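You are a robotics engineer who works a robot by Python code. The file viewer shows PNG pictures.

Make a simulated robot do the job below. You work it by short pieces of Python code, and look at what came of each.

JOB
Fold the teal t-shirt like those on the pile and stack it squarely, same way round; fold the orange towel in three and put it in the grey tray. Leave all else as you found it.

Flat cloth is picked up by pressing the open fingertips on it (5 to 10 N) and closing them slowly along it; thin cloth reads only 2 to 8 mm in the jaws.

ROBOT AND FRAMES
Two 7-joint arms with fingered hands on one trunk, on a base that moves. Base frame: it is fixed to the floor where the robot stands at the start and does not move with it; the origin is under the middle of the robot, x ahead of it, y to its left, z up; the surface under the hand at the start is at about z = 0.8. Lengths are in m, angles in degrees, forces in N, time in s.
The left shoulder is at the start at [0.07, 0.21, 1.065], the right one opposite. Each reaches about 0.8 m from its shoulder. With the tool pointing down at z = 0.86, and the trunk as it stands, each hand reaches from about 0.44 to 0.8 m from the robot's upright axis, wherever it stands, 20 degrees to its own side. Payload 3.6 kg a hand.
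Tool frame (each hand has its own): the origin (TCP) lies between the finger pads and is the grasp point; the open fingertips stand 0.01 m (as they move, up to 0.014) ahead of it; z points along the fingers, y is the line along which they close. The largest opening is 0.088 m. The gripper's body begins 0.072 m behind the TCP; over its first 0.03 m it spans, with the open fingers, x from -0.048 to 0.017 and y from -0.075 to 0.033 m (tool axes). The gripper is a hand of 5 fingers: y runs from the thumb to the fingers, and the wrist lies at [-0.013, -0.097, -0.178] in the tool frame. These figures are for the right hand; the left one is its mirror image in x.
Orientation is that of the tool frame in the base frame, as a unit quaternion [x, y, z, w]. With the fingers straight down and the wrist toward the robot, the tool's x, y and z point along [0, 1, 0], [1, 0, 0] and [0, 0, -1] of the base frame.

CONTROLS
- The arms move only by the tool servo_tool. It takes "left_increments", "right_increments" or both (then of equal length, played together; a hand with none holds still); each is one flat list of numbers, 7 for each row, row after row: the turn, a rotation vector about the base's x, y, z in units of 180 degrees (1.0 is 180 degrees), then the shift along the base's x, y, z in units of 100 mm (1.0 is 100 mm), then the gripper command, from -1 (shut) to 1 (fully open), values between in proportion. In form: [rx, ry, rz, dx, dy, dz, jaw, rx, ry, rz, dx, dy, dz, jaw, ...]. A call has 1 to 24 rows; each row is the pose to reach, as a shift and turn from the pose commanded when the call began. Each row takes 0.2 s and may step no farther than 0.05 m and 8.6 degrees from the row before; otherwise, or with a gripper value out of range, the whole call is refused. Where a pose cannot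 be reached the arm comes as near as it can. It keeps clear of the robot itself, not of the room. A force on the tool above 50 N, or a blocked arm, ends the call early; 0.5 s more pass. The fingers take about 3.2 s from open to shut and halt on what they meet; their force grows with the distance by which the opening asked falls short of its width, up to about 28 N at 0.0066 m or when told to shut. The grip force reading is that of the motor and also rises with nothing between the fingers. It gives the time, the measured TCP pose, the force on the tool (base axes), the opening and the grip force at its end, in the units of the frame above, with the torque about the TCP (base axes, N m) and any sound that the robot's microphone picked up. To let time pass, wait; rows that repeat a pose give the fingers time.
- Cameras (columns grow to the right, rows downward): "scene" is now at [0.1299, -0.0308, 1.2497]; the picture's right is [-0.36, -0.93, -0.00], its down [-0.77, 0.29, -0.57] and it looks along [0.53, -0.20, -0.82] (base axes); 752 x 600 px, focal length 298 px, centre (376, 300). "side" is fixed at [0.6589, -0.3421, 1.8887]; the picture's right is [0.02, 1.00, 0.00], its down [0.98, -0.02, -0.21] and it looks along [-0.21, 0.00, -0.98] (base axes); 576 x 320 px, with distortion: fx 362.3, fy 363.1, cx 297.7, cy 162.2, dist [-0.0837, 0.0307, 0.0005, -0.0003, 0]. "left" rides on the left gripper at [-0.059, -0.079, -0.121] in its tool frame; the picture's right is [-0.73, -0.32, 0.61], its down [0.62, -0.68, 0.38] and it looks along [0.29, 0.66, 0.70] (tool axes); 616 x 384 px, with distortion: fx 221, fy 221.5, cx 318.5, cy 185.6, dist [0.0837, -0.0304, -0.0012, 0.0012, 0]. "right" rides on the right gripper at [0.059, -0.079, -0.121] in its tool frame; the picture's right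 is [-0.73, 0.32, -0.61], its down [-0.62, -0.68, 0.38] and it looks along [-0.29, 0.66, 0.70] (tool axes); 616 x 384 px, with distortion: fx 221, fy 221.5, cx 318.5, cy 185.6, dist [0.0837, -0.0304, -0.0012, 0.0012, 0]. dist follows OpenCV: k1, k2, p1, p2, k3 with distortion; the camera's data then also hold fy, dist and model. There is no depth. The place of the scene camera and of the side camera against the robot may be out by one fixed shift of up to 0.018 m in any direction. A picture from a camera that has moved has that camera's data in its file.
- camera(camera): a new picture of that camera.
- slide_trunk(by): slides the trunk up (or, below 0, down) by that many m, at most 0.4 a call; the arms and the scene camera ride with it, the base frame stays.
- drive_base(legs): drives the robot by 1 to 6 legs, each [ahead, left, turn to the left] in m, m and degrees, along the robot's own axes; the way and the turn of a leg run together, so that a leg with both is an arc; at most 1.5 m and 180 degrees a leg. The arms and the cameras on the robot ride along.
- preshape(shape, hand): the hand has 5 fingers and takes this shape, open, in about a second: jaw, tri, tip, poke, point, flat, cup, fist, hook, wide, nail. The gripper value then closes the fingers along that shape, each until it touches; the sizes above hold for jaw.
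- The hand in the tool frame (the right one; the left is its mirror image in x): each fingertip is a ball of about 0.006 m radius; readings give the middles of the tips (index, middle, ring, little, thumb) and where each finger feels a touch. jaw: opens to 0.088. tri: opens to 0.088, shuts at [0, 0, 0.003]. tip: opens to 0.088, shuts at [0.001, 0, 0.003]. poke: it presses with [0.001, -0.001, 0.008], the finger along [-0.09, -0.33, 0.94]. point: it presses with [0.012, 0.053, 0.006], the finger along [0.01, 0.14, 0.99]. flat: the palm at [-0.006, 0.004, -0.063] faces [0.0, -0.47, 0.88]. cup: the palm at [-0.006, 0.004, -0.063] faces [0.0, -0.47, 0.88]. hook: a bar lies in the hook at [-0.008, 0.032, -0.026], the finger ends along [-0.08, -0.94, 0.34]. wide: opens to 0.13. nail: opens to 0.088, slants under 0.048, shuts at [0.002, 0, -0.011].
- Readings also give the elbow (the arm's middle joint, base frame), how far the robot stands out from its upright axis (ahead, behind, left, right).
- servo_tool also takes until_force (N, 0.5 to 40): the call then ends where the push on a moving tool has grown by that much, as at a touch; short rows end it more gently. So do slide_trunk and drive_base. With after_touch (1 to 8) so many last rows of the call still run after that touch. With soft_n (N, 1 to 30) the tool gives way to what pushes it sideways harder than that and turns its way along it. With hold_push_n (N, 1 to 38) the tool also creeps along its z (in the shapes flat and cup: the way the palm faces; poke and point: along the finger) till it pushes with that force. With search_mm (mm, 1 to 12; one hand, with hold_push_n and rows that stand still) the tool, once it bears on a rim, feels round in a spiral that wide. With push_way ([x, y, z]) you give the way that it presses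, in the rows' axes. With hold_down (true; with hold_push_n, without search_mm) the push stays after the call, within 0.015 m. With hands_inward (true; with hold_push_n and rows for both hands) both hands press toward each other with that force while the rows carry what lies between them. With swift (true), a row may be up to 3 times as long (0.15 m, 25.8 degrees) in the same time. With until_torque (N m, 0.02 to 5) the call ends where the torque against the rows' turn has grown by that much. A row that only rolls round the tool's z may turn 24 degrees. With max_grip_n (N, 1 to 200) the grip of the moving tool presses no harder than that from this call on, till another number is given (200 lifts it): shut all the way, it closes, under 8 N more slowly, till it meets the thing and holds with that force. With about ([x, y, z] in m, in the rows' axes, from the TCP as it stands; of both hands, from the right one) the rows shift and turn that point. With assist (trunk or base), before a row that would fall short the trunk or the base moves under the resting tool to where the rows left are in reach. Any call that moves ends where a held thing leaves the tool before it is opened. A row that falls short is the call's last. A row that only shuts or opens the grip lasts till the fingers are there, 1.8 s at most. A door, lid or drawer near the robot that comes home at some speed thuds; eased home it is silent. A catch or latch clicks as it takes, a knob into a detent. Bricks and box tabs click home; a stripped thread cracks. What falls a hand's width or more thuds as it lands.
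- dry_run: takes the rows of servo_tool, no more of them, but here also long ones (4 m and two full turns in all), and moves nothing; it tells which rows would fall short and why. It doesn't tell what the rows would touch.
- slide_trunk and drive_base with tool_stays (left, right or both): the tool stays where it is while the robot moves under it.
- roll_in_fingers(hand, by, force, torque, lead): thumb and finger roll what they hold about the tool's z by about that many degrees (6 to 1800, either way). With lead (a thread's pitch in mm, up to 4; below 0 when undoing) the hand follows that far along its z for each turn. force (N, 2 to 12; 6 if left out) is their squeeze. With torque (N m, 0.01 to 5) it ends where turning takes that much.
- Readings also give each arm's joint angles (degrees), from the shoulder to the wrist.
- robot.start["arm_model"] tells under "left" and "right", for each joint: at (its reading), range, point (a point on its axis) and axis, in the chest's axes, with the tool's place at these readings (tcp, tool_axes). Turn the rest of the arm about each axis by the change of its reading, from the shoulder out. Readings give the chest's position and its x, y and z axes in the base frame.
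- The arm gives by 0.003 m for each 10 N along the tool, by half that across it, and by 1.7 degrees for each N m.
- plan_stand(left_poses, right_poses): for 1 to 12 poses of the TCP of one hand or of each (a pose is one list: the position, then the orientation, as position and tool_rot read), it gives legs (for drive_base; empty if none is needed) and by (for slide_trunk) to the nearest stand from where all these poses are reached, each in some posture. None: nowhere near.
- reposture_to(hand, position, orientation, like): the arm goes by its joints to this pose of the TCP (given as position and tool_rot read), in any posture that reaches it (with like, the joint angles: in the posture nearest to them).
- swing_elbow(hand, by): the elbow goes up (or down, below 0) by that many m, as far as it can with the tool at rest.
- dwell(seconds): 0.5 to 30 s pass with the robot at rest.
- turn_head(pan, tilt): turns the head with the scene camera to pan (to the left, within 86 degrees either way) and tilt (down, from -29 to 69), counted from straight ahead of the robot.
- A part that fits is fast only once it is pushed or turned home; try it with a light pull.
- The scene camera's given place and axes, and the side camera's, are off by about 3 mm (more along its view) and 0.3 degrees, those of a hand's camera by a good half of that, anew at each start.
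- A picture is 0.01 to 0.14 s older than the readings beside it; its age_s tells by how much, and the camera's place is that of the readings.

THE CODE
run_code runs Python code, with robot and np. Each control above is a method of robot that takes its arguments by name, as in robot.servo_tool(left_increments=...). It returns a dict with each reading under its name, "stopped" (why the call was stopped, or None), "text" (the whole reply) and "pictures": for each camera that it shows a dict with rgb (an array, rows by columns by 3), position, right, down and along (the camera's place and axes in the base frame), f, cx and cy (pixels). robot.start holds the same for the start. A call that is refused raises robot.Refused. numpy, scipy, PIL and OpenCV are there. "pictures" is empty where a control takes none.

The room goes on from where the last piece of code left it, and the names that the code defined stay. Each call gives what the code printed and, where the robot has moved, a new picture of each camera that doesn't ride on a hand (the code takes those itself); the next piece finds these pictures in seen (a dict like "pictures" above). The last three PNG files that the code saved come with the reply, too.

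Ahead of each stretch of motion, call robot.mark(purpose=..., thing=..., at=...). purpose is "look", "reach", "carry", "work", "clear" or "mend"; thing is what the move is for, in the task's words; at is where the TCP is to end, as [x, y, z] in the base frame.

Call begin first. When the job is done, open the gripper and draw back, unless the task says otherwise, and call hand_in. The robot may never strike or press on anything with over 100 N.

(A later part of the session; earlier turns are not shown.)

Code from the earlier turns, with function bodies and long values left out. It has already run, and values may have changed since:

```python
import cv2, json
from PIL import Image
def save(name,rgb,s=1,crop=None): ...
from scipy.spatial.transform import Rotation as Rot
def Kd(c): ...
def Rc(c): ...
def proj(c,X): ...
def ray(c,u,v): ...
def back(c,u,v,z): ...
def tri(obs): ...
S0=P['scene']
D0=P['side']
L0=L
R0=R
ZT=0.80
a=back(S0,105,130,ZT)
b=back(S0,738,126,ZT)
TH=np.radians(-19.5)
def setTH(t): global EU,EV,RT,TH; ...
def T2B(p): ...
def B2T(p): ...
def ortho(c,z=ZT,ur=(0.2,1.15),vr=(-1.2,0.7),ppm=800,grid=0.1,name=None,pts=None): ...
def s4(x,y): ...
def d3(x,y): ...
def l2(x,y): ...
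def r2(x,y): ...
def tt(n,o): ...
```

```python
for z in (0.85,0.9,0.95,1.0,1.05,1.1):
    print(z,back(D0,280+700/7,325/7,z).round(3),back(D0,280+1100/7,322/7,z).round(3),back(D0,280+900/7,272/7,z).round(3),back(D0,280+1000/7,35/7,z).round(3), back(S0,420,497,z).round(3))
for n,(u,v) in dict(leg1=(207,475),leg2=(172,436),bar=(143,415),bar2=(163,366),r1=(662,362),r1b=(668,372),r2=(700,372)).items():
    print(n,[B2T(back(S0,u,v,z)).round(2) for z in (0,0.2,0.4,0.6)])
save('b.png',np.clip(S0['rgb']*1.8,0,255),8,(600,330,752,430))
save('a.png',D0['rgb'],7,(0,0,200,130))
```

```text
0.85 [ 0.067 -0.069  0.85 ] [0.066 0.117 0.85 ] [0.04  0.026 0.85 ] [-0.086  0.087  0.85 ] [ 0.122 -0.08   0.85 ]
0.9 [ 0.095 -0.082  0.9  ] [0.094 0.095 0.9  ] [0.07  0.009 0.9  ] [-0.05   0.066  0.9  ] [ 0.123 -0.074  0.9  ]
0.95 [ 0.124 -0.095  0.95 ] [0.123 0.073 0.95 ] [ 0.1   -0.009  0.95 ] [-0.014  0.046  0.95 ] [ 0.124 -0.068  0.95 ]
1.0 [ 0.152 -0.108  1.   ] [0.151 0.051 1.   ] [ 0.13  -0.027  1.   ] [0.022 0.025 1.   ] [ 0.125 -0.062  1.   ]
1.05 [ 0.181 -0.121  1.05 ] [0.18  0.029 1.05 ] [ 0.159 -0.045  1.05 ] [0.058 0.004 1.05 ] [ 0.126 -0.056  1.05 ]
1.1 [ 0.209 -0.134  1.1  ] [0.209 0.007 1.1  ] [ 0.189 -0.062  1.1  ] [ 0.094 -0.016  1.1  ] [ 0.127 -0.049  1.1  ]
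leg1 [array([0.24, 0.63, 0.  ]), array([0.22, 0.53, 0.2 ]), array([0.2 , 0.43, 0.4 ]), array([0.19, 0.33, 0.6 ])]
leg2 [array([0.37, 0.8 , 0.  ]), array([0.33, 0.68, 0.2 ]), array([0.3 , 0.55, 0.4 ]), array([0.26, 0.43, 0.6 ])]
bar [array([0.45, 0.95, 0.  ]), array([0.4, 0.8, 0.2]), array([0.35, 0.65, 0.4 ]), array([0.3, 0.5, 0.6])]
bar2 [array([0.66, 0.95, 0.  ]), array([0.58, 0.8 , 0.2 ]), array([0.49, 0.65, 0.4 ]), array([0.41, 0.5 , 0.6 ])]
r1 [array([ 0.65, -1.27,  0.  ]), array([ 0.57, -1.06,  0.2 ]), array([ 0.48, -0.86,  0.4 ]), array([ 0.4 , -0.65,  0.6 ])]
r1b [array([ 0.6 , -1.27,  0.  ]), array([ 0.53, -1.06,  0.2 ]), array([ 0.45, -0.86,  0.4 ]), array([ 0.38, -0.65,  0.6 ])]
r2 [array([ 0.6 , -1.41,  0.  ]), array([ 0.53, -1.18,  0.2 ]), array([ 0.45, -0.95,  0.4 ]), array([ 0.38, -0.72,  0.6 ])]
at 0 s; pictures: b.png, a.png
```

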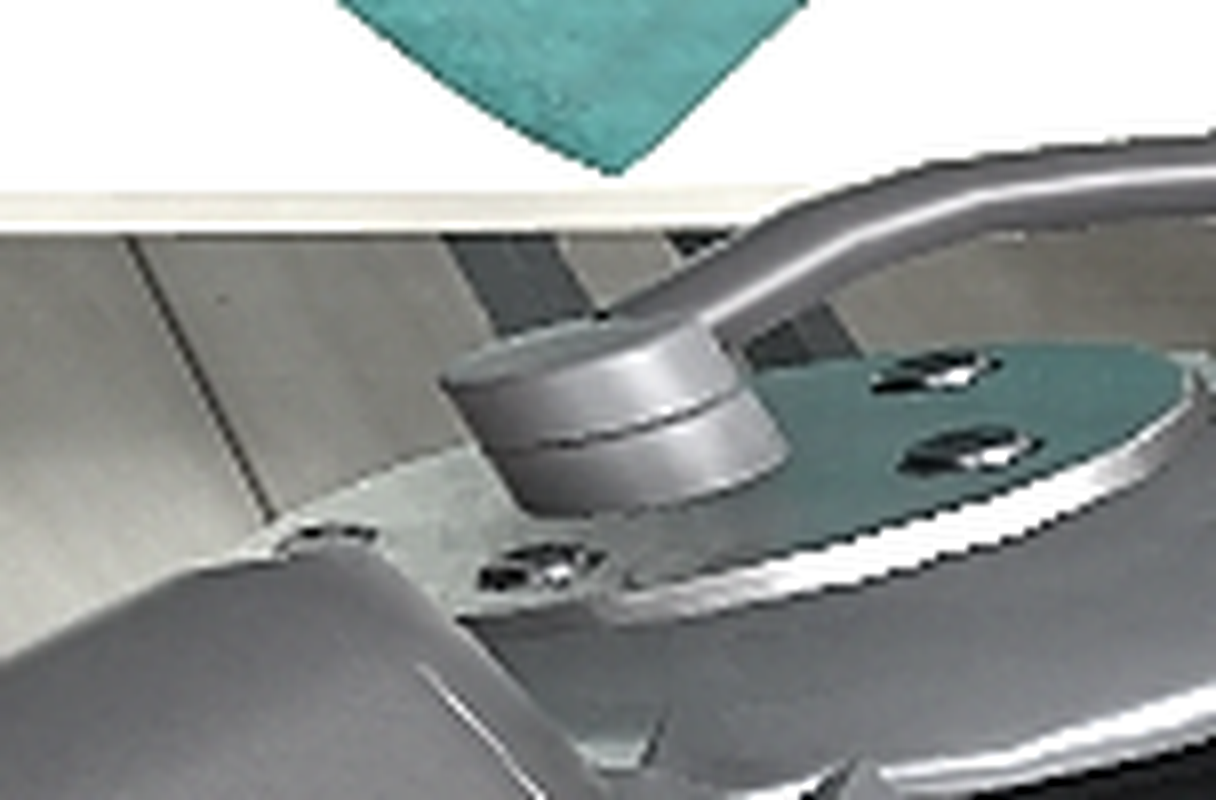

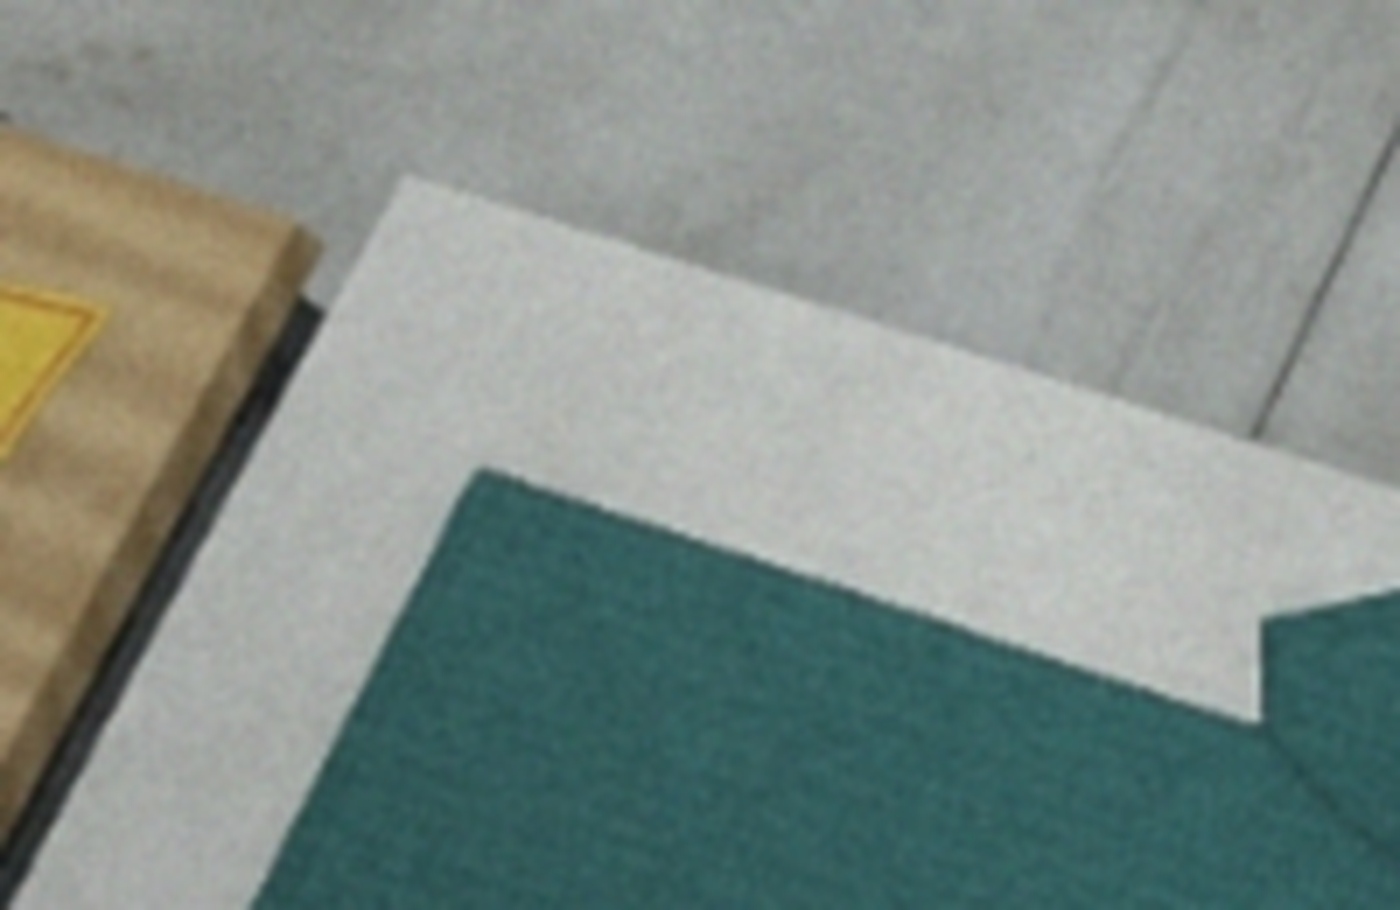

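```python
from scipy.optimize import least_squares
AM=robot.start['arm_model']
class Arm:
    def __init__(s,h):
        m=AM[h];s.q0=np.radians(m['at']);s.rg=np.radians(m['range']);s.P=np.array(m['point']);s.A=np.array(m['axis']);s.A/=np.linalg.norm(s.A,axis=1)[:,None]
        s.t=np.array(m['tcp']);s.R=Rot.from_matrix(np.array(m['tool_axes']).T).as_matrix();s.h=h
    def fk(s,q,full=False):
        R=np.eye(3);t=np.zeros(3);pts=[];ax=[]
        for i in range(7):
            pts.append(R@s.P[i]+t);ax.append(R@s.A[i])
            a=s.A[i];th=q[i]-s.q0[i];K=np.array([[0,-a[2],a[1]],[a[2],0,-a[0]],[-a[1],a[0],0]])
            Ri=np.eye(3)+np.sin(th)*K+(1-np.cos(th))*K@K
            t=t+R@(s.P[i]-Ri@s.P[i]);R=R@Ri
        if full: return R@s.t+t,R@s.R,np.array(pts),np.array(ax)
        return R@s.t+t,R@s.R
    def ik(s,p,R,q,it=60,marg=np.radians(3)):
        q=q.copy();lo=s.rg[:,0]+marg;hi=s.rg[:,1]-marg;mid=s.rg.mean(1);half=(s.rg[:,1]-s.rg[:,0])/2
        for k in range(it):
            t,Rq,pts,ax=s.fk(q,True)
            e=np.r_[p-t,0.25*Rot.from_matrix(R@Rq.T).as_rotvec()]
            J=np.vstack([np.cross(ax,t-pts).T,0.25*ax.T])
            act=np.ones(7)
            for _ in range(3):
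                Ja=J*act;Ji=Ja.T@np.linalg.inv(Ja@Ja.T+1e-4*np.eye(6))
                g=-((q-mid)/half)**5*0.15*(k<it-15)
                dq=Ji@e+(np.diag(act)-Ji@Ja)@g
                bad=((q<=lo+1e-6)&(dq<0))|((q>=hi-1e-6)&(dq>0))
                if not (bad&(act>0)).any(): break
                act[bad]=0
            n=np.abs(dq).max()
            if n>0.25: dq*=0.25/n
            q=np.clip(q+dq,lo,hi)
        t,Rq=s.fk(q)
        return q,np.linalg.norm(p-t),np.degrees(Rot.from_matrix(R@Rq.T).magnitude())
ARM={h:Arm(h) for h in('left','right')}
RD=np.array([[0,1,0],[1,0,0],[0,0,-1.]]).T
def Rz(d): return Rot.from_euler('z',d,degrees=True).as_matrix()
def Ry(d): return Rot.from_euler('y',d,degrees=True).as_matrix()
def Rx(d): return Rot.from_euler('x',d,degrees=True).as_matrix()
def ori(yaw=0,pitch=0,roll=0):
    # table frame; pitch>0: fingers point forward (along the hand's heading); roll>0: fingers point to the left
    return Rz(yaw)@Ry(-pitch)@Rx(roll)@RD
def chk(h,p,R,stand,q=None,it=60):
    u,v,hd,tz=stand
    pc=Rz(-hd)@(np.array(p)-np.array([u,v,1.0644+tz]));Rcx=Rz(-hd)@R
    a=ARM[h]
    return a.ik(pc,Rcx,a.q0 if q is None else q,it)
def bestik(h,p,R,stand,n=6):
    a=ARM[h];rs=np.random.RandomState(0);out=[]
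    for k in range(n):
        q=a.q0 if k==0 else a.rg[:,0]+(a.rg[:,1]-a.rg[:,0])*(0.15+0.7*rs.rand(7))
        out.append(chk(h,p,R,stand,q))
    out.sort(key=lambda o:(round(o[1]+o[2]*0.004,3),np.abs((o[0]-a.rg.mean(1))/(a.rg[:,1]-a.rg[:,0])).max()))
    return out[0]
for tz in (0,0.1):
  for x in (0.3,0.35,0.4,0.5,0.6,0.7,0.75,0.8):
    q,ep,er=bestik('right',[x,-0.25,0.81],ori(),(0,0,0,tz))
    print(tz,x,np.degrees(q).round(),round(ep,3),round(er,1),ARM['right'].fk(q,True)[2][3].round(2))
```

```text
0 0.3 [-26. 104.  -3. 141.  44. -44.  75.] 0.064 9.9 [ 0.13 -0.51  0.06]
0 0.35 [-44. 108.  18. 141.  40. -51.  84.] 0.034 4.9 [ 0.16 -0.5   0.06]
0 0.4 [-43. 120.  16. 141.  33. -50. 100.] 0.001 0.1 [ 0.2  -0.47  0.1 ]
0 0.5 [  90.   66. -106.  120.   47.  -59.   69.] 0.0 0.0 [ 0.22 -0.48 -0.01]
0 0.6 [  90.   52. -104.   95.   57.  -52.   58.] 0.0 0.0 [ 0.28 -0.43 -0.01]
0 0.7 [  87.   35. -101.   62.   72.  -46.   37.] 0.0 0.0 [ 0.33 -0.36 -0.02]
0 0.75 [ 76.  18. -62.  30.  57. -53.  11.] 0.0 0.0 [ 0.36 -0.28 -0.06]
0 0.8 [ 80.   9. -82.  10.  82. -43.   1.] 0.04 1.6 [ 0.37 -0.23 -0.05]
0.1 0.3 [-19.  74. -29. 141.   7. -59.  73.] 0.024 1.7 [ 0.06 -0.5  -0.1 ]
0.1 0.35 [ -2.  72. -37. 140.  13. -65.  69.] 0.0 0.0 [ 0.09 -0.49 -0.11]
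0.1 0.4 [  43.   73.  -79.  131. -161.   60. -103.] 0.0 0.0 [ 0.15 -0.49 -0.08]
0.1 0.5 [  62.   62.  -90.  112. -148.   54. -110.] 0.0 0.0 [ 0.22 -0.47 -0.08]
0.1 0.6 [  76.   48. -103.   87.   46.  -43.   63.] 0.0 0.0 [ 0.29 -0.42 -0.06]
0.1 0.7 [ 67.  29. -79.  50.  57. -43.  30.] 0.0 0.0 [ 0.33 -0.33 -0.1 ]
0.1 0.75 [  74.   14. -100.   20.  -90.   33. -169.] 0.011 1.7 [ 0.36 -0.26 -0.09]
0.1 0.8 [  74.   12. -100.   16.  -90.   30. -169.] 0.047 5.9 [ 0.36 -0.24 -0.09]
at 0 s; pictures: none, as the robot has not moved
```

```python
def tealmask(rgb):
    a=np.asarray(rgb).astype(float); return ((a[...,1]-a[...,0])>18)&((a[...,1]+a[...,2])/2-a[...,0]>18)
def outline(c,z=0.803,ur=(0.25,1.15),vr=(-1.15,-0.27),ppm=1000,eps=5):
    im=ortho(c,z,ur,vr,ppm,grid=0).astype(float)
    lum=cv2.GaussianBlur(im[...,0],(0,0),1.0)
    m=((lum<105)&(cv2.GaussianBlur(im[...,1]-im[...,0],(0,0),1.5)>12)).astype(np.uint8)
    m=cv2.morphologyEx(m,cv2.MORPH_CLOSE,np.ones((5,5)))
    cs,_=cv2.findContours(m,cv2.RETR_EXTERNAL,cv2.CHAIN_APPROX_NONE);c0=max(cs,key=cv2.contourArea)
    ap=cv2.approxPolyDP(c0,eps,True)[:,0]
    return np.stack([ur[1]-(ap[:,1]+.5)/ppm,vr[1]-(ap[:,0]+.5)/ppm],1)
print(outline(D0).round(3))
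print(outline(S0).round(3))
ims=[ortho(c,0.802,(0.3,0.95),(0.1,0.52),1200,0.05) for c in (S0,D0,L0)]
Image.fromarray(np.hstack(ims)).save('a.png')
ims=[ortho(c,0.802,(0.3,0.95),(-0.62,-0.2),1200,0.05) for c in (S0,D0,R0)]
Image.fromarray(np.hstack(ims)).save('b.png')
```

```text
[[ 1.092 -0.478]
 [ 1.072 -0.458]
 [ 0.933 -0.372]
 [ 0.811 -0.324]
 [ 0.788 -0.306]
 [ 0.76  -0.322]
 [ 0.7   -0.328]
 [ 0.66  -0.32 ]
 [ 0.634 -0.304]
 [ 0.604 -0.326]
 [ 0.496 -0.365]
 [ 0.344 -0.458]
 [ 0.329 -0.481]
 [ 0.408 -0.608]
 [ 0.453 -0.592]
 [ 0.46  -0.598]
 [ 0.459 -1.006]
 [ 0.933 -1.016]
 [ 0.952 -1.006]
 [ 0.959 -0.598]
 [ 1.007 -0.614]]
[[ 0.958 -1.009]
 [ 0.957 -0.594]
 [ 0.967 -0.59 ]
 [ 1.016 -0.61 ]
 [ 1.04  -0.566]
 [ 0.78  -0.434]
 [ 0.767 -0.416]
 [ 0.772 -0.408]
 [ 0.845 -0.426]
 [ 0.933 -0.468]
 [ 1.07  -0.506]
 [ 1.078 -0.504]
 [ 1.03  -0.456]
 [ 1.011 -0.426]
 [ 0.968 -0.404]
 [ 0.947 -0.374]
 [ 0.812 -0.32 ]
 [ 0.792 -0.306]
 [ 0.751 -0.32 ]
 [ 0.692 -0.324]
 [ 0.634 -0.304]
 [ 0.62  -0.318]
 [ 0.499 -0.363]
 [ 0.343 -0.464]
 [ 0.335 -0.476]
 [ 0.416 -0.608]
 [ 0.465 -0.592]
 [ 0.466 -0.696]
 [ 0.888 -1.009]]
at 0 s; pictures: a.png, b.png
```

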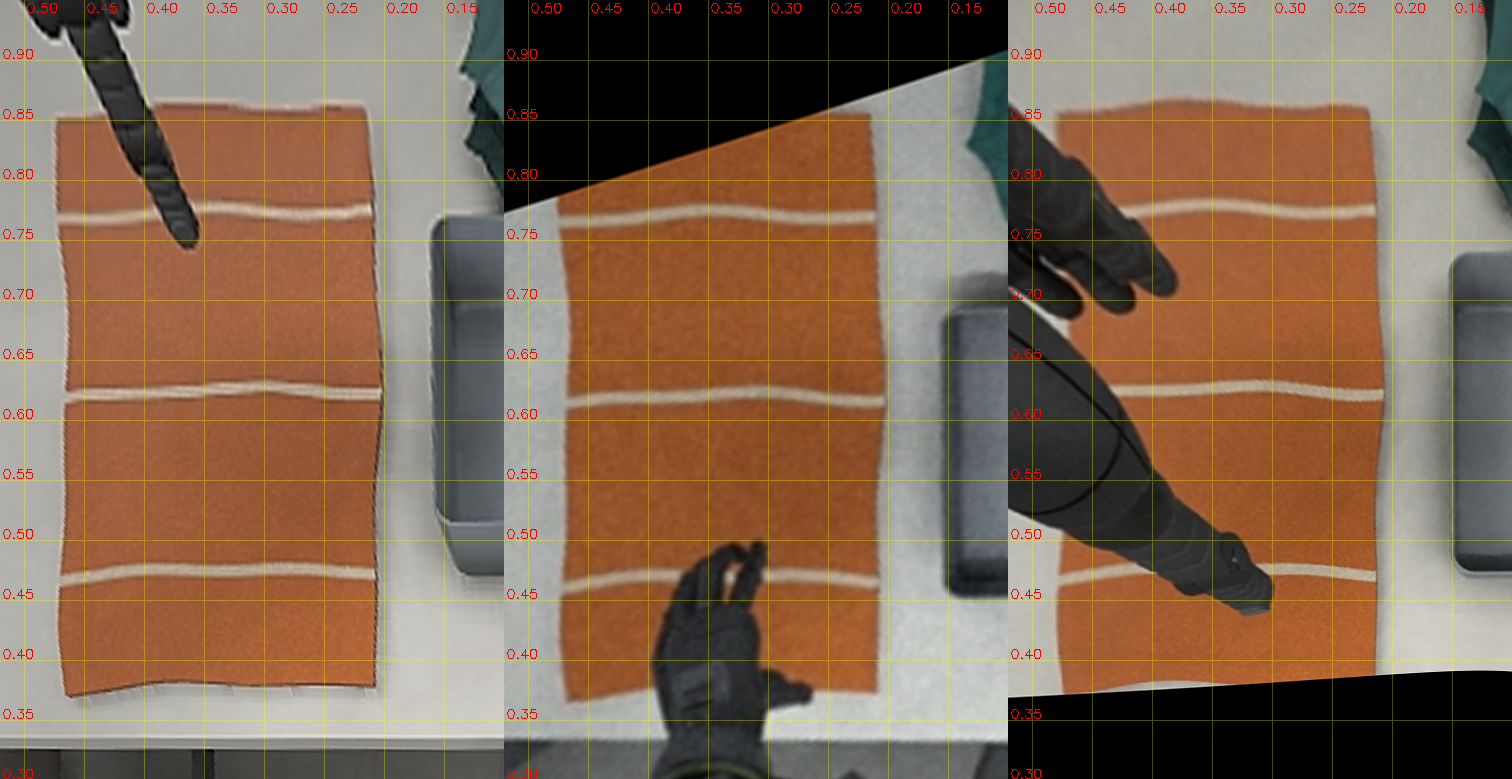

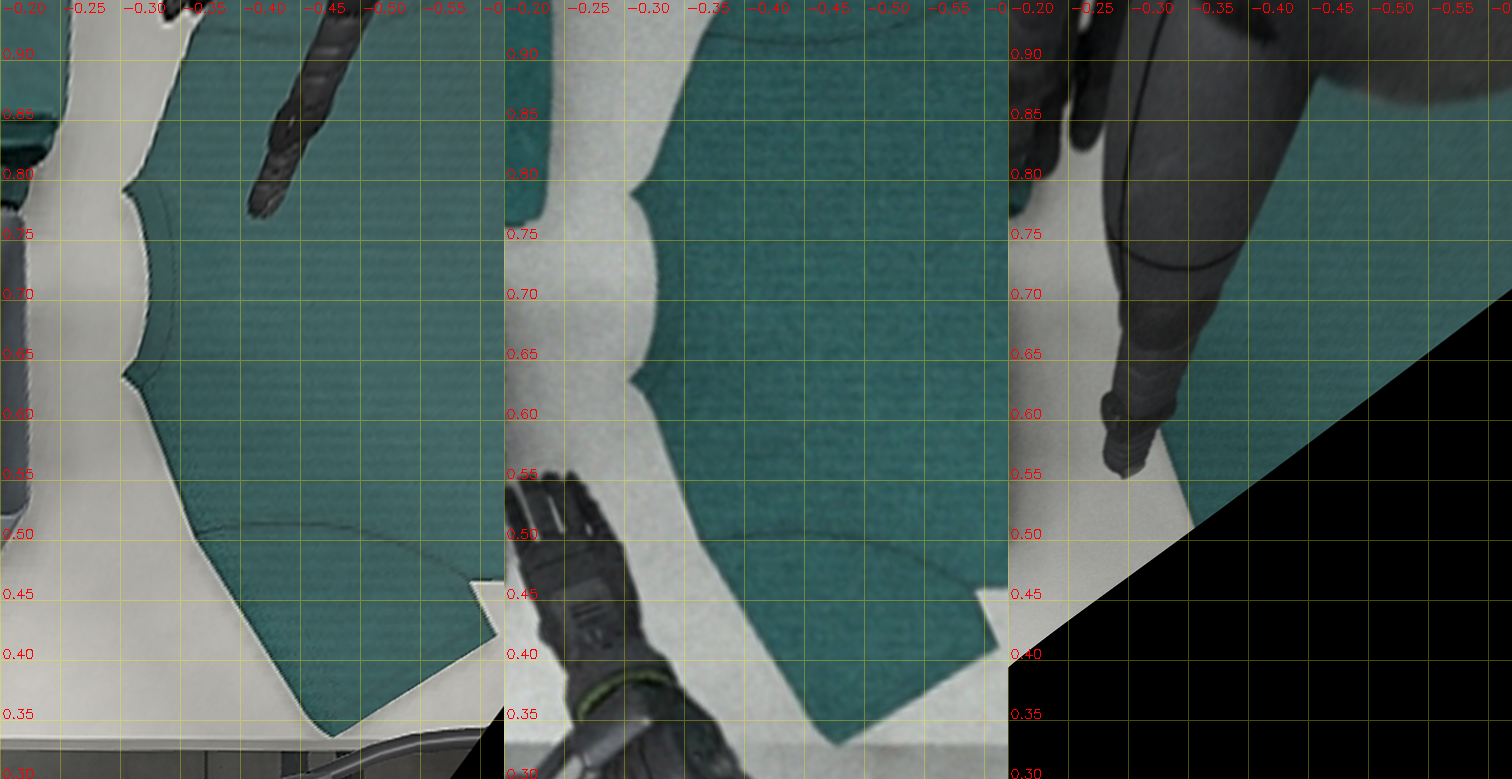

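```python
def toolR(r,h): return Rot.from_quat(r[h+'_tool_rot']).as_matrix()
def tips(r,h): return np.array(r[h+'_position'])+np.array(r[h+'_fingertips'])@toolR(r,h).T
def tipview(c,r,h,s=8,w=45,shift=(0,0,0)):
    T=tips(r,h);uv=proj(c,T-np.array(shift));m=uv.mean(0).round().astype(int)
    im=Image.fromarray(np.clip(c['rgb']*1.4,0,255).astype(np.uint8)).crop((m[0]-w,m[1]-w,m[0]+w,m[1]+w)).resize((2*w*s,2*w*s),Image.LANCZOS);im=np.array(im)
    for p,X in zip(uv,T):
        rad=0.006*c['f']/((X-c['position'])@c['along'])
        cv2.circle(im,(int((p[0]-m[0]+w+.5)*s),int((p[1]-m[1]+w+.5)*s)),int(rad*s),(255,0,255),1)
    return im
st=robot.start
Image.fromarray(np.vstack([np.hstack([tipview(S0,st,h) for h in('left','right')]),np.hstack([tipview(D0,st,h,12,30) for h in('left','right')])])).save('a.png')
```

```text
at 0 s; pictures: a.png
```

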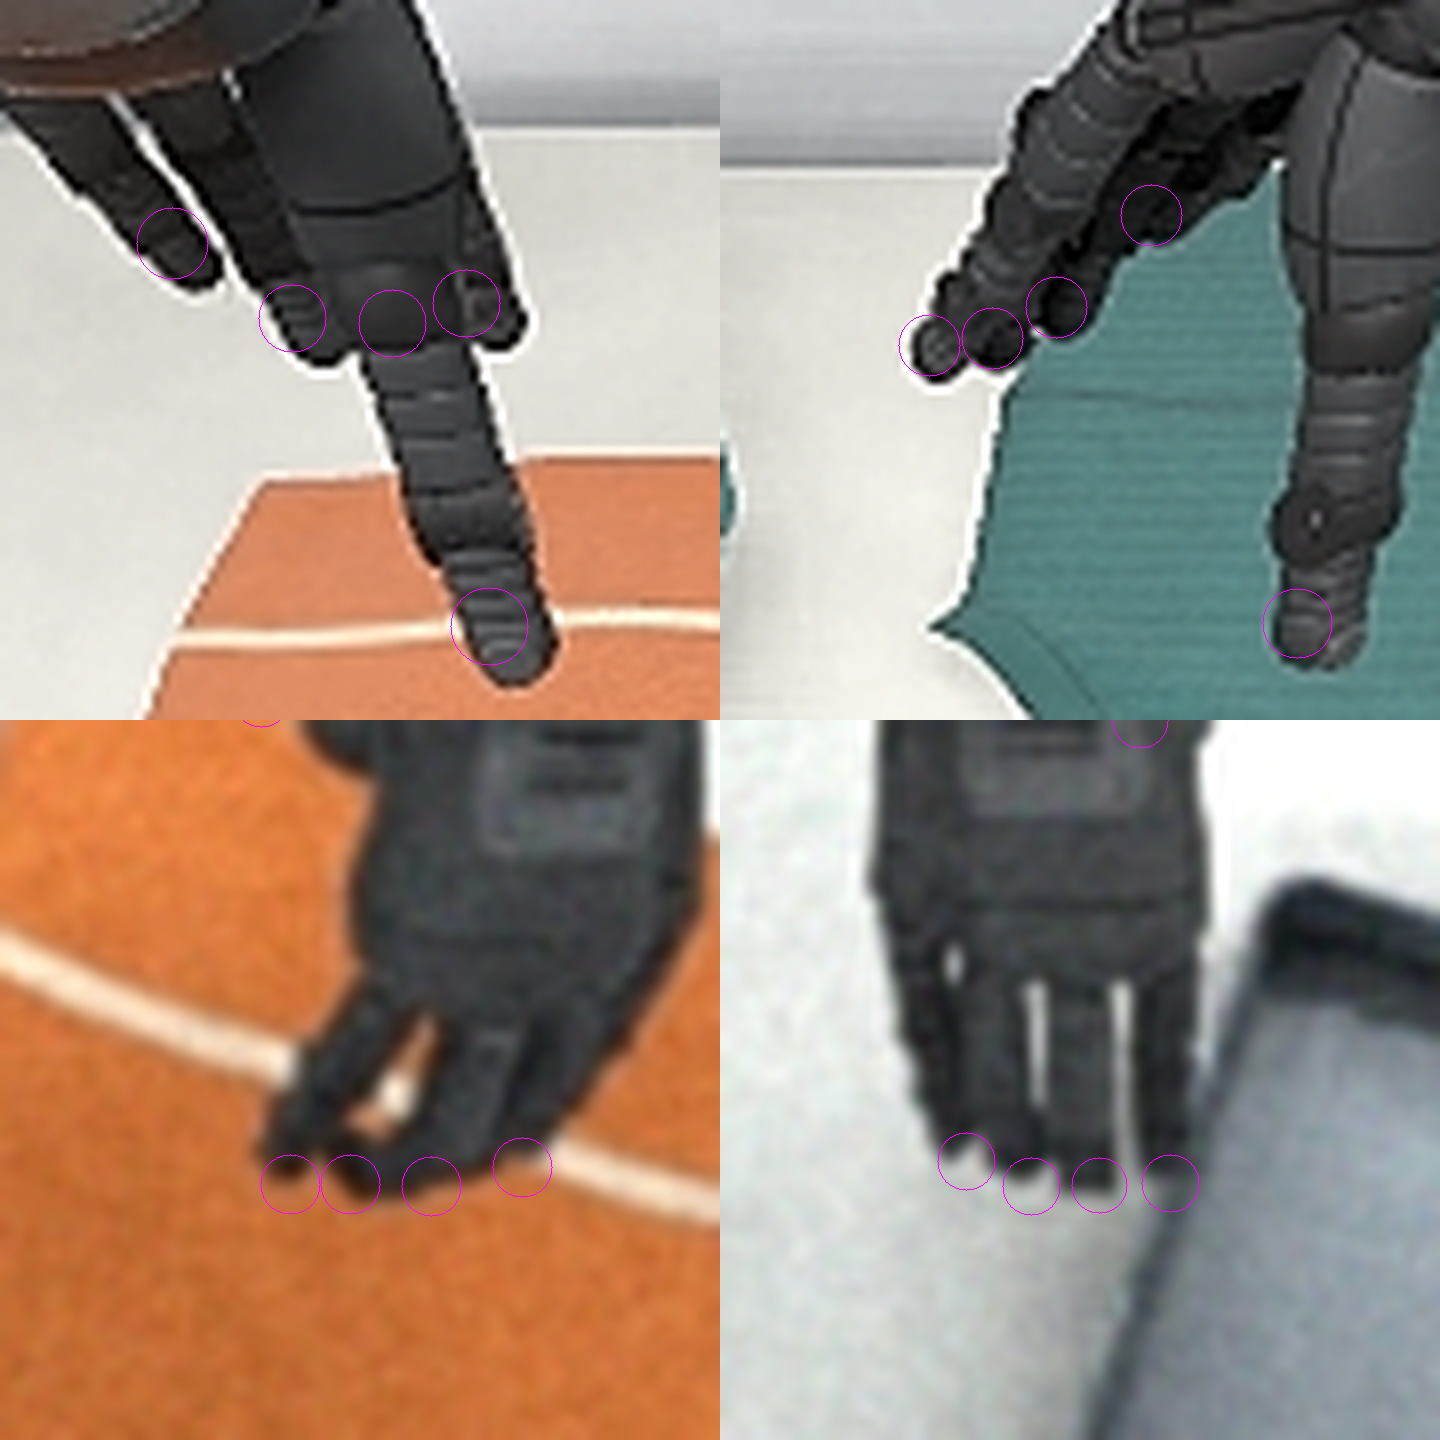

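```python
from scipy.interpolate import PchipInterpolator
from scipy.spatial.transform import Slerp
last=robot.start
JAW={'left':0.088,'right':0.088}
def pose(h,r=None):
    r=r or last
    return B2T(r[h+'_position']),RT.T@toolR(r,h)
def stand(r=None):
    r=r or last;x,y,hd=r['robot x, y, heading'];p=B2T([x,y,0])
    return (p[0],p[1],hd-np.degrees(TH),r['chest position'][2]-1.0644)
def ypr(R):
    e=Rot.from_matrix(R@RD.T).as_euler('ZYX',degrees=True);return np.array([e[0],-e[1],e[2]])
def show(r=None):
    r=r or last
    print('t',r['t'],'stopped:',r['stopped'],'stand',np.round(stand(r),3))
    for h in('left','right'):
        p,R=pose(h,r)
        print(' ',h,p.round(4),ypr(R).round(1),'F',B2T(r[h+'_contact_force']).round(1),'open',r[h+'_opening'],'grip',r[h+'_grip_force'],'q',np.round(r[h+'_joint angles']).astype(int),'elb',B2T(r[h+'_elbow']).round(2))
    for k in r:
        if 'touch' in k or 'sound' in k: print('  ',k,r[k])
def jv(o): return float(np.clip(o/0.044-1,-1,1))
def rows_of(h,path):
    p0,R0=pose(h);out=[]
    for p,R,o in path:
        out+=list(T2B(Rot.from_matrix(R@R0.T).as_rotvec())/np.pi)+list(T2B(np.array(p)-p0)*10)+[jv(o)]
    return [float(x) for x in out]
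def spline(h,wps,n,start=None,ease=True,ts=None):
    # wps: list of (pos,R,opening); smooth path from the present pose
    p0,R0=pose(h) if start is None else start[:2]
    Ps=np.array([p0]+[w[0] for w in wps],float);Rs=Rot.from_matrix(np.array([R0]+[w[1] for w in wps]));Os=[JAW[h] if start is None else start[2]]+[w[2] for w in wps]
    if ts is None:
        d=np.maximum(np.linalg.norm(np.diff(Ps,axis=0),axis=1)/0.05,np.degrees((Rs[1:]*Rs[:-1].inv()).magnitude())/8.6)+1e-3
        ts=np.r_[0,np.cumsum(d)]/d.sum()
    t=np.arange(1,n+1)/n
    if ease: t=0.6*t+0.4*(3*t*t-2*t**3)
    t=np.clip(t,0,1)
    return list(zip(PchipInterpolator(ts,Ps)(t),Slerp(ts,Rs)(t).as_matrix(),np.interp(t,ts,Os)))
def play(L=None,R=None,dry=False,**kw):
    global last
    a={}
    if L is not None:a['left_increments']=rows_of('left',L)
    if R is not None:a['right_increments']=rows_of('right',R)
    if dry:
        r=robot.dry_run(**a);print(r['text']);return r
    last=robot.servo_tool(**a,**kw)
    if L is not None:JAW['left']=L[-1][2]
    if R is not None:JAW['right']=R[-1][2]
    show();return last
def leg_to(u,v,hd,frm=None):
    s=frm or stand();d=Rz(-s[2])[:2,:2]@np.array([u-s[0],v-s[1]]);th=np.radians(hd-s[2])
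    if abs(th)>1e-4:
        V=np.array([[np.sin(th),-(1-np.cos(th))],[1-np.cos(th),np.sin(th)]])/th;d=np.linalg.solve(V,d)
    return [float(d[0]),float(d[1]),float(np.degrees(th))]
def drive(u,v,hd,**kw):
    global last
    last=robot.drive_base(legs=[leg_to(u,v,hd)],**kw);show()
def mark(purpose,thing,at): robot.mark(purpose=purpose,thing=thing,at=[float(x) for x in T2B(at)])
def simpath(h,path,st,q=None,verbose=True):
    q=np.radians(last[h+'_joint angles']) if q is None else q;worst=0;out=[]
    for i,(p,R,o) in enumerate(path):
        s=st[i] if isinstance(st,list) else st
        q,ep,er=chk(h,p,R,s,q,it=25);out.append((ep,er,q))
        if verbose and (ep>0.003 or er>1.5 or i==len(path)-1): print('  ',h,i,np.round(p,3),np.degrees(q).round(),round(ep,3),round(er,1))
    return q
for stn in [(0.0,-0.72,0,0.0),(0.0,-0.72,0,0.05),(0.0,-0.72,0,0.1)]:
    print(stn)
    for h,pp,R in (('left',[(0.388,-0.48,0.81),(0.42,-0.48,0.81),(0.57,-0.48,0.95),(0.735,-0.48,0.825)],ori()),('right',[(0.5,-0.96,0.81),(0.57,-0.94,0.86),(0.63,-0.94,0.82)],ori(45))):
        q=np.radians(last[h+'_joint angles'])
        for p in pp:
            q,ep,er=chk(h,p,R,stn,q);print(h,p,np.degrees(q).round(),round(ep,3),round(er,1))
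```

```text
(0.0, -0.72, 0, 0.0)
left (0.388, -0.48, 0.81) [ 76.  77. -95. 141.  40. -68.  74.] 0.011 1.5
left (0.42, -0.48, 0.81) [ 72.  75. -89. 138.  39. -69.  73.] 0.0 0.0
left (0.57, -0.48, 0.95) [106.  56. -99. 104.  71. -68.  53.] 0.0 0.0
left (0.735, -0.48, 0.825) [ 82.  26. -84.  45.  69. -52.  24.] 0.0 0.0
right (0.5, -0.96, 0.81) [-55. 126.  28. 109. 111. -17. -14.] 0.0 0.0
right (0.57, -0.94, 0.86) [-61. 133.  42.  93. 124. -29. -22.] 0.0 0.0
right (0.63, -0.94, 0.82) [-63. 144.  30.  82. 158. -22. -50.] 0.021 2.3
(0.0, -0.72, 0, 0.05)
left (0.388, -0.48, 0.81) [ 67.  76. -97. 140.  26. -66.  81.] 0.0 0.0
left (0.42, -0.48, 0.81) [ 60.  72. -86. 134.  30. -65.  75.] 0.0 0.0
left (0.57, -0.48, 0.95) [ 95.  57. -94. 106.  63. -66.  55.] 0.0 0.0
left (0.735, -0.48, 0.825) [ 76.  23. -81.  39.  66. -47.  22.] 0.0 0.0
right (0.5, -0.96, 0.81) [-63. 129.  27. 105. 111. -10. -15.] 0.0 0.0
right (0.57, -0.94, 0.86) [-63. 138.  33.  92. 139. -19. -35.] 0.0 0.0
right (0.63, -0.94, 0.82) [-63. 144.  26.  87. 161. -13. -53.] 0.048 4.1
(0.0, -0.72, 0, 0.1)
left (0.388, -0.48, 0.81) [ 56.  72. -95. 134.  16. -62.  84.] 0.0 0.0
left (0.42, -0.48, 0.81) [ 49.  69. -83. 128.  21. -62.  77.] 0.0 0.0
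left (0.57, -0.48, 0.95) [ 84.  57. -89. 105.  56. -64.  56.] 0.0 0.0
left (0.735, -0.48, 0.825) [ 71.  17. -76.  28.  65. -42.  15.] 0.0 0.0
right (0.5, -0.96, 0.81) [-63. 144.  10. 104.  90.  10.  15.] 0.014 0.5
right (0.57, -0.94, 0.86) [-63. 144.  22.  93.   1.   9. 107.] 0.017 1.2
right (0.63, -0.94, 0.82) [-63. 144.  21.  91.  14.   8.  93.] 0.079 5.0
at 0 s; pictures: none, as the robot has not moved
```

```python
mark('reach','teal t-shirt',[0.5,-0.5,1.02])
print(leg_to(0.0,-0.72,0))
drive(0.0,-0.72,0)
last=robot.turn_head(pan=0,tilt=55);show()
print(last['text'])
```

```text
[-0.12412737219326261, -0.7105169543165494, -19.97]
t 4.3 stopped: None stand [-0.009 -0.717 -1.63   0.   ]
  left [ 0.5352 -0.6989  1.0259] [-1.3 -0.1  0.1] F [-0.1 -0.  -0.6] open 0.0877 grip 0.1 q [ 128   22 -112   99   88  -68   77] elb [ 0.31 -0.42  1.24]
  right [ 0.4157 -1.0998  1.0089] [-1.4 -0.2 -0. ] F [ 0.3 -0.8 -0.8] open 0.0877 grip 0.1 q [ 15 119  -8 122  99 -50  33] elb [ 0.04 -1.2   1.21]
t 5.5 stopped: None stand [-0.009 -0.717 -1.63   0.   ]
  left [ 0.5349 -0.7     1.0261] [-1.4 -0.1  0.2] F [-0.3  0.4 -0.1] open 0.0877 grip 0.0 q [ 128   22 -112   99   88  -68   77] elb [ 0.31 -0.42  1.24]
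  right [ 0.4156 -1.1009  1.0086] [-1.4 -0.2  0.1] F [ 0.2 -0.2 -0.3] open 0.0877 grip 0.1 q [ 15 119  -8 122  99 -50  32] elb [ 0.04 -1.2   1.21]
t: 5.5
left_position: [0.2622, -0.8411, 1.0261]
left_tool_rot: [0.827, 0.563, 0.001, -0.002]
left_contact_force: [-0.1, 0.5, -0.1]
left_torque: [-0.07, -0.03, -0.01]
left_opening: 0.0877
left_grip_force: 0.0
left_shape: jaw
left_fingertips: [[-0.0044, 0.049, 0.0018], [0.0086, 0.0492, 0.0029], [0.0237, 0.0502, -0.0003], [0.0353, 0.0482, -0.0165], [-0.0007, -0.0505, 0.0008]]
left_joint angles: [128.1, 22.2, -112.1, 98.9, 87.6, -68.5, 76.9]
left_elbow: [0.142, -0.503, 1.238]
right_position: [0.0126, -1.1767, 1.0086]
right_tool_rot: [0.827, 0.563, 0.0, -0.002]
right_contact_force: [0.1, -0.3, -0.3]
right_torque: [0.04, -0.01, 0.01]
right_opening: 0.0877
right_grip_force: 0.1
right_shape: jaw
right_fingertips: [[0.0052, 0.0496, 0.0019], [-0.0097, 0.0495, 0.0034], [-0.0235, 0.0501, 0.0003], [-0.0357, 0.0478, -0.0159], [0.0001, -0.05, 0.0007]]
right_joint angles: [15.3, 118.7, -8.0, 122.2, 99.2, -50.0, 32.5]
right_elbow: [-0.375, -1.141, 1.211]
trunk travel left (down, up): [-0.6, 0.34]
robot x, y, heading: [-0.2544, -0.6708, -21.7]
stands out: [0.61, 0.27, 0.37, 0.56]
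chest position: [-0.2535, -0.6731, 1.0644]
chest axes: [[0.9309, -0.3653, -0.0022], [0.3653, 0.9309, 0.0012], [0.0016, -0.0019, 1.0]]
head pan, tilt: [0.0, 55.0]
at 6 s; pictures: scene, side
```

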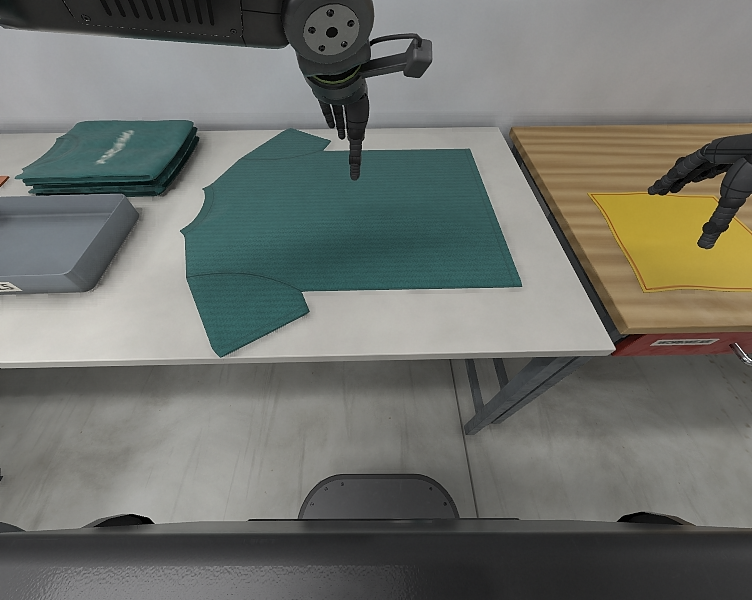

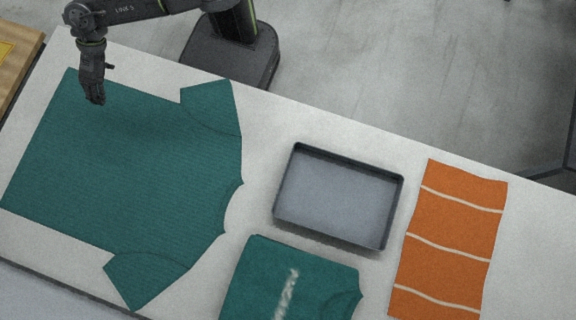

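```python
def fix(c,name):
    c=dict(c);c['position']=np.array(c['position'])+T2B({'scene':[0.002,0.004,0],'side':[0.004,0.005,0]}.get(name,[0,0,0]));return c
def cam(n): return fix(robot.camera(camera=n)['pictures'][n],n)
S=cam('scene');D=cam('side')
print(outline(S).round(3))
print('leg foot',B2T(back(S,468,433,0)).round(3))
ortho(S,0.803,(0.28,1.15),(-1.2,0.2),1000,0.05,'a.png')
ZG=0.83
gL=np.array([0.390,-0.478,ZG]);gR=np.array([0.502,-0.962,ZG])
pL=spline('left',[(gL+[0.02,-0.03,0.07],ori(),0.06),(gL,ori(),0.06)],12)
pR=spline('right',[(gR+[-0.01,-0.015,0.07],ori(40),0.06),(gR,ori(45),0.06)],12)
r=play(pL,pR,dry=True)
e=(np.array([0.63,-0.94,0.82]),ori(45),0.06)
r=play(pL+[(np.array([0.57,-0.478,0.95]),ori(),0.06),(np.array([0.735,-0.478,0.825]),ori(),0.06)],pR+[(np.array([0.57,-0.94,0.87]),ori(45),0.06),e],dry=True)
```

```text
[[ 1.088 -0.473]
 [ 0.916 -0.362]
 [ 0.813 -0.324]
 [ 0.789 -0.306]
 [ 0.744 -0.322]
 [ 0.693 -0.324]
 [ 0.664 -0.318]
 [ 0.634 -0.302]
 [ 0.609 -0.322]
 [ 0.492 -0.365]
 [ 0.351 -0.452]
 [ 0.334 -0.475]
 [ 0.413 -0.602]
 [ 0.463 -0.59 ]
 [ 0.464 -0.998]
 [ 0.954 -1.   ]
 [ 0.954 -0.698]
 [ 0.834 -0.692]
 [ 0.817 -0.684]
 [ 0.814 -0.676]
 [ 0.839 -0.667]
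 [ 0.95  -0.662]
 [ 0.954 -0.59 ]
 [ 1.011 -0.604]
 [ 1.086 -0.489]]
leg foot [ 0.36  -1.081  0.   ]
left hand would fall short: row 11, 12 (row 11: joint 4 at its end (1 is at the shoulder); short by 0.026 m and 0.0 degrees; the last pose is in reach with the trunk moved by 0.05 m; with assist the robot looks for a place from which the rows are in reach)
left fingertips at the last pose, as now bent (base frame): [[0.246, -0.603, 0.829], [0.252, -0.59, 0.828], [0.257, -0.577, 0.831], [0.259, -0.564, 0.847], [0.155, -0.564, 0.829]]
right fingertips at the last pose, as now bent (base frame): [[0.183, -1.049, 0.829], [0.19, -1.062, 0.828], [0.196, -1.074, 0.831], [0.199, -1.087, 0.847], [0.095, -1.096, 0.83]]
left hand would fall short: row 11, 12 (row 11: joint 4 at its end (1 is at the shoulder); short by 0.026 m and 0.0 degrees; another posture of the arm reaches the last pose; with assist the robot looks for a place from which the rows are in reach)
right hand would fall short: row 14 (row 14: joint 1, 2 at its end (1 is at the shoulder); short by 0.021 m and 0.0 degrees; another posture of the arm reaches the last pose; with assist the robot looks for a place from which the rows are in reach)
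left fingertips at the last pose, as now bent (base frame): [[0.57, -0.721, 0.824], [0.576, -0.708, 0.823], [0.581, -0.695, 0.826], [0.583, -0.682, 0.842], [0.479, -0.683, 0.824]]
right fingertips at the last pose, as now bent (base frame): [[0.311, -1.072, 0.819], [0.317, -1.085, 0.818], [0.323, -1.097, 0.821], [0.327, -1.11, 0.837], [0.223, -1.119, 0.82]]
at 6 s; pictures: scene, side, a.png
```

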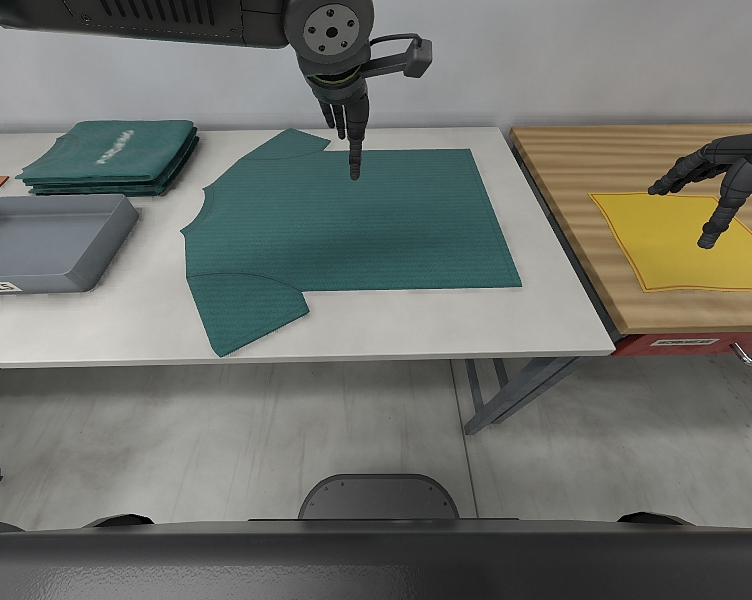

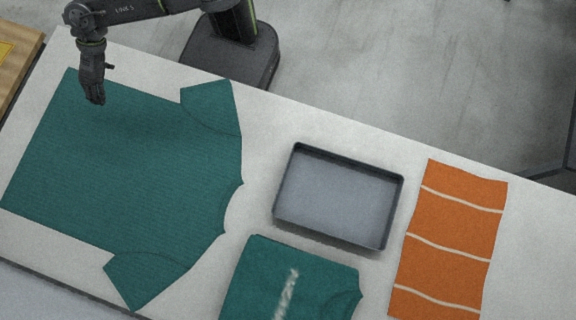

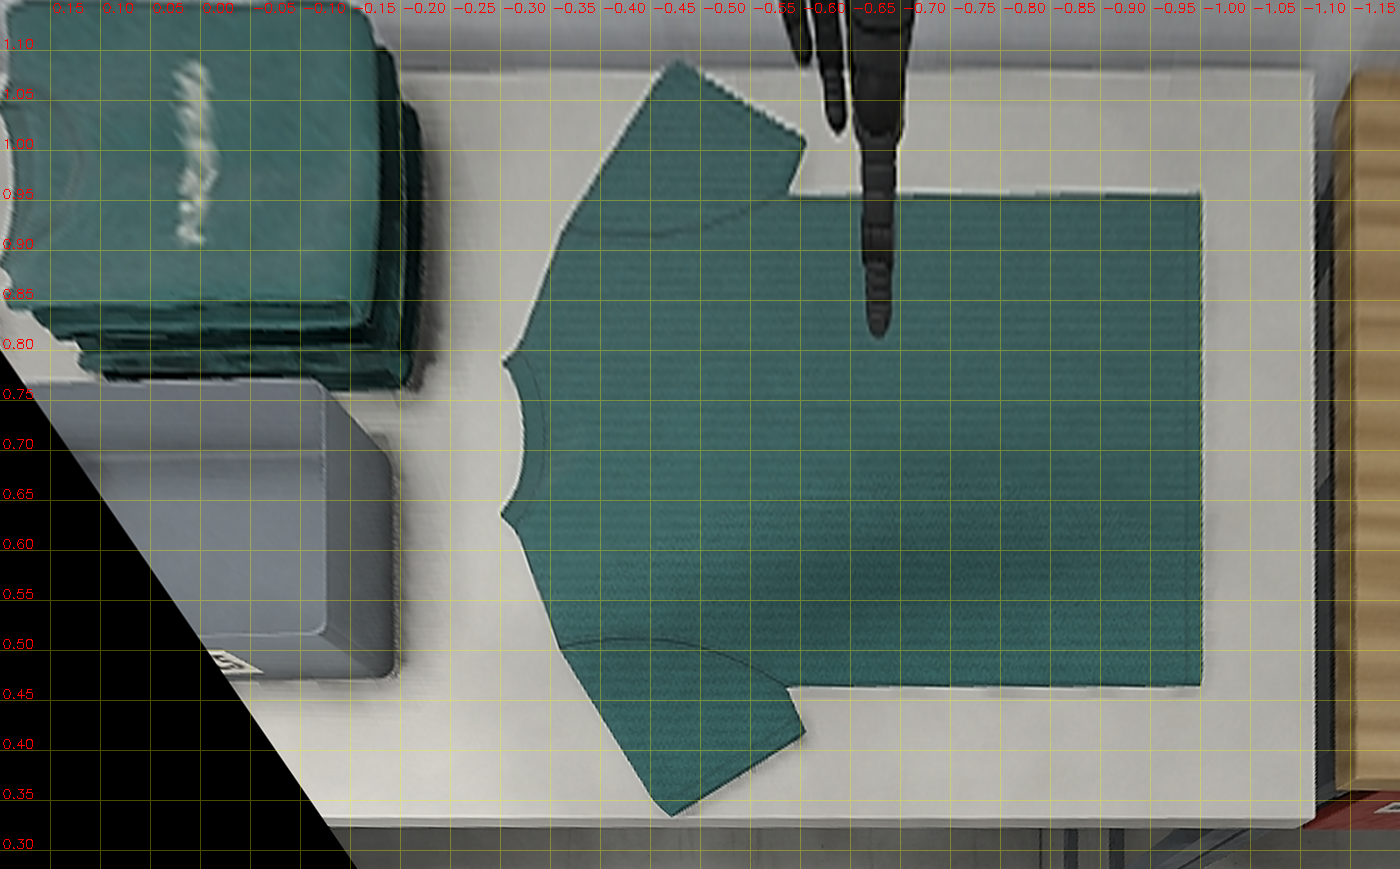

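```python
def quatB(R): return [float(x) for x in Rot.from_matrix(RT@R).as_quat()]
def repost(h,p,R,like=None):
    global last
    kw={} if like is None else {'like':[float(x) for x in like]}
    last=robot.reposture_to(hand=h,position=[float(x) for x in T2B(p)],orientation=quatB(R),**kw);show()
stn=(-0.009,-0.717,-1.63,0.05)
q=np.radians([80,55,-95,105,60,-40,20])
for p in [gR+[0,0,0.1],gR,(0.57,-0.94,0.87),(0.63,-0.94,0.82)]:
    q,ep,er=chk('right',p,ori(45),stn,q);print(np.degrees(q).round(),ep,er)
    if p[2]>0.9: qR=np.degrees(q)
mark('reach','teal t-shirt',gR)
last=robot.slide_trunk(by=0.05);show()
repost('right',gR+[-0.01,-0.02,0.12],ori(40),qR)
pL=spline('left',[(gL+[0.02,-0.03,0.07],ori(),0.06),(gL,ori(),0.06)],12)
pR=spline('right',[(gR,ori(45),0.06)],12)
r=play(pL+[(np.array([0.57,-0.478,0.95]),ori(),0.06),(np.array([0.735,-0.478,0.825]),ori(),0.06)],pR+[(np.array([0.57,-0.94,0.87]),ori(45),0.06),e],dry=True)
```

```text
[ 83.  66. -83. 106.  92. -55.  -7.] 2.498001805406602e-16 9.749494577465084e-15
[ 65.  63. -78. 103.  83. -46. -10.] 1.1443916996305594e-16 2.1929054729492055e-14
[ 72.  51. -76.  88.  87. -53. -14.] 2.0770370905276122e-16 1.7562672023363354e-14
[ 68.  38. -72.  64.  90. -53. -29.] 2.0770370905276122e-16 1.294946966811026e-14
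t 6.7 stopped: None stand [-0.009 -0.717 -1.63   0.049]
  left [ 0.5353 -0.7002  1.075 ] [-1.4 -0.1  0.2] F [ 0.  -0.1 -0.2] open 0.0877 grip 0.1 q [ 128   22 -112   99   88  -68   77] elb [ 0.31 -0.42  1.29]
  right [ 0.4156 -1.1008  1.0576] [-1.4 -0.2  0.1] F [ 0.3 -0.3 -0.7] open 0.0877 grip 0.2 q [ 15 119  -8 122  99 -50  32] elb [ 0.04 -1.2   1.26]
t 9.7 stopped: None stand [-0.009 -0.717 -1.63   0.051]
  left [ 0.5348 -0.6999  1.076 ] [-1.4 -0.1  0.2] F [-0.1  0.4  0. ] open 0.0877 grip 0.0 q [ 128   22 -112   99   88  -68   77] elb [ 0.31 -0.42  1.29]
  right [ 0.4923 -0.9821  0.9499] [40.2 -0.1  0.1] F [ 0.1 -0.7  0. ] open 0.0877 grip 0.0 q [ 82  70 -78 111  90 -58  -2] elb [ 0.18 -1.21  1.1 ]
every row is in reach
left fingertips at the last pose, as now bent (base frame): [[0.57, -0.721, 0.824], [0.576, -0.709, 0.823], [0.581, -0.696, 0.826], [0.583, -0.683, 0.842], [0.479, -0.683, 0.825]]
right fingertips at the last pose, as now bent (base frame): [[0.311, -1.074, 0.818], [0.318, -1.086, 0.817], [0.324, -1.099, 0.82], [0.328, -1.111, 0.836], [0.224, -1.12, 0.819]]
at 10 s; pictures: scene, side
```

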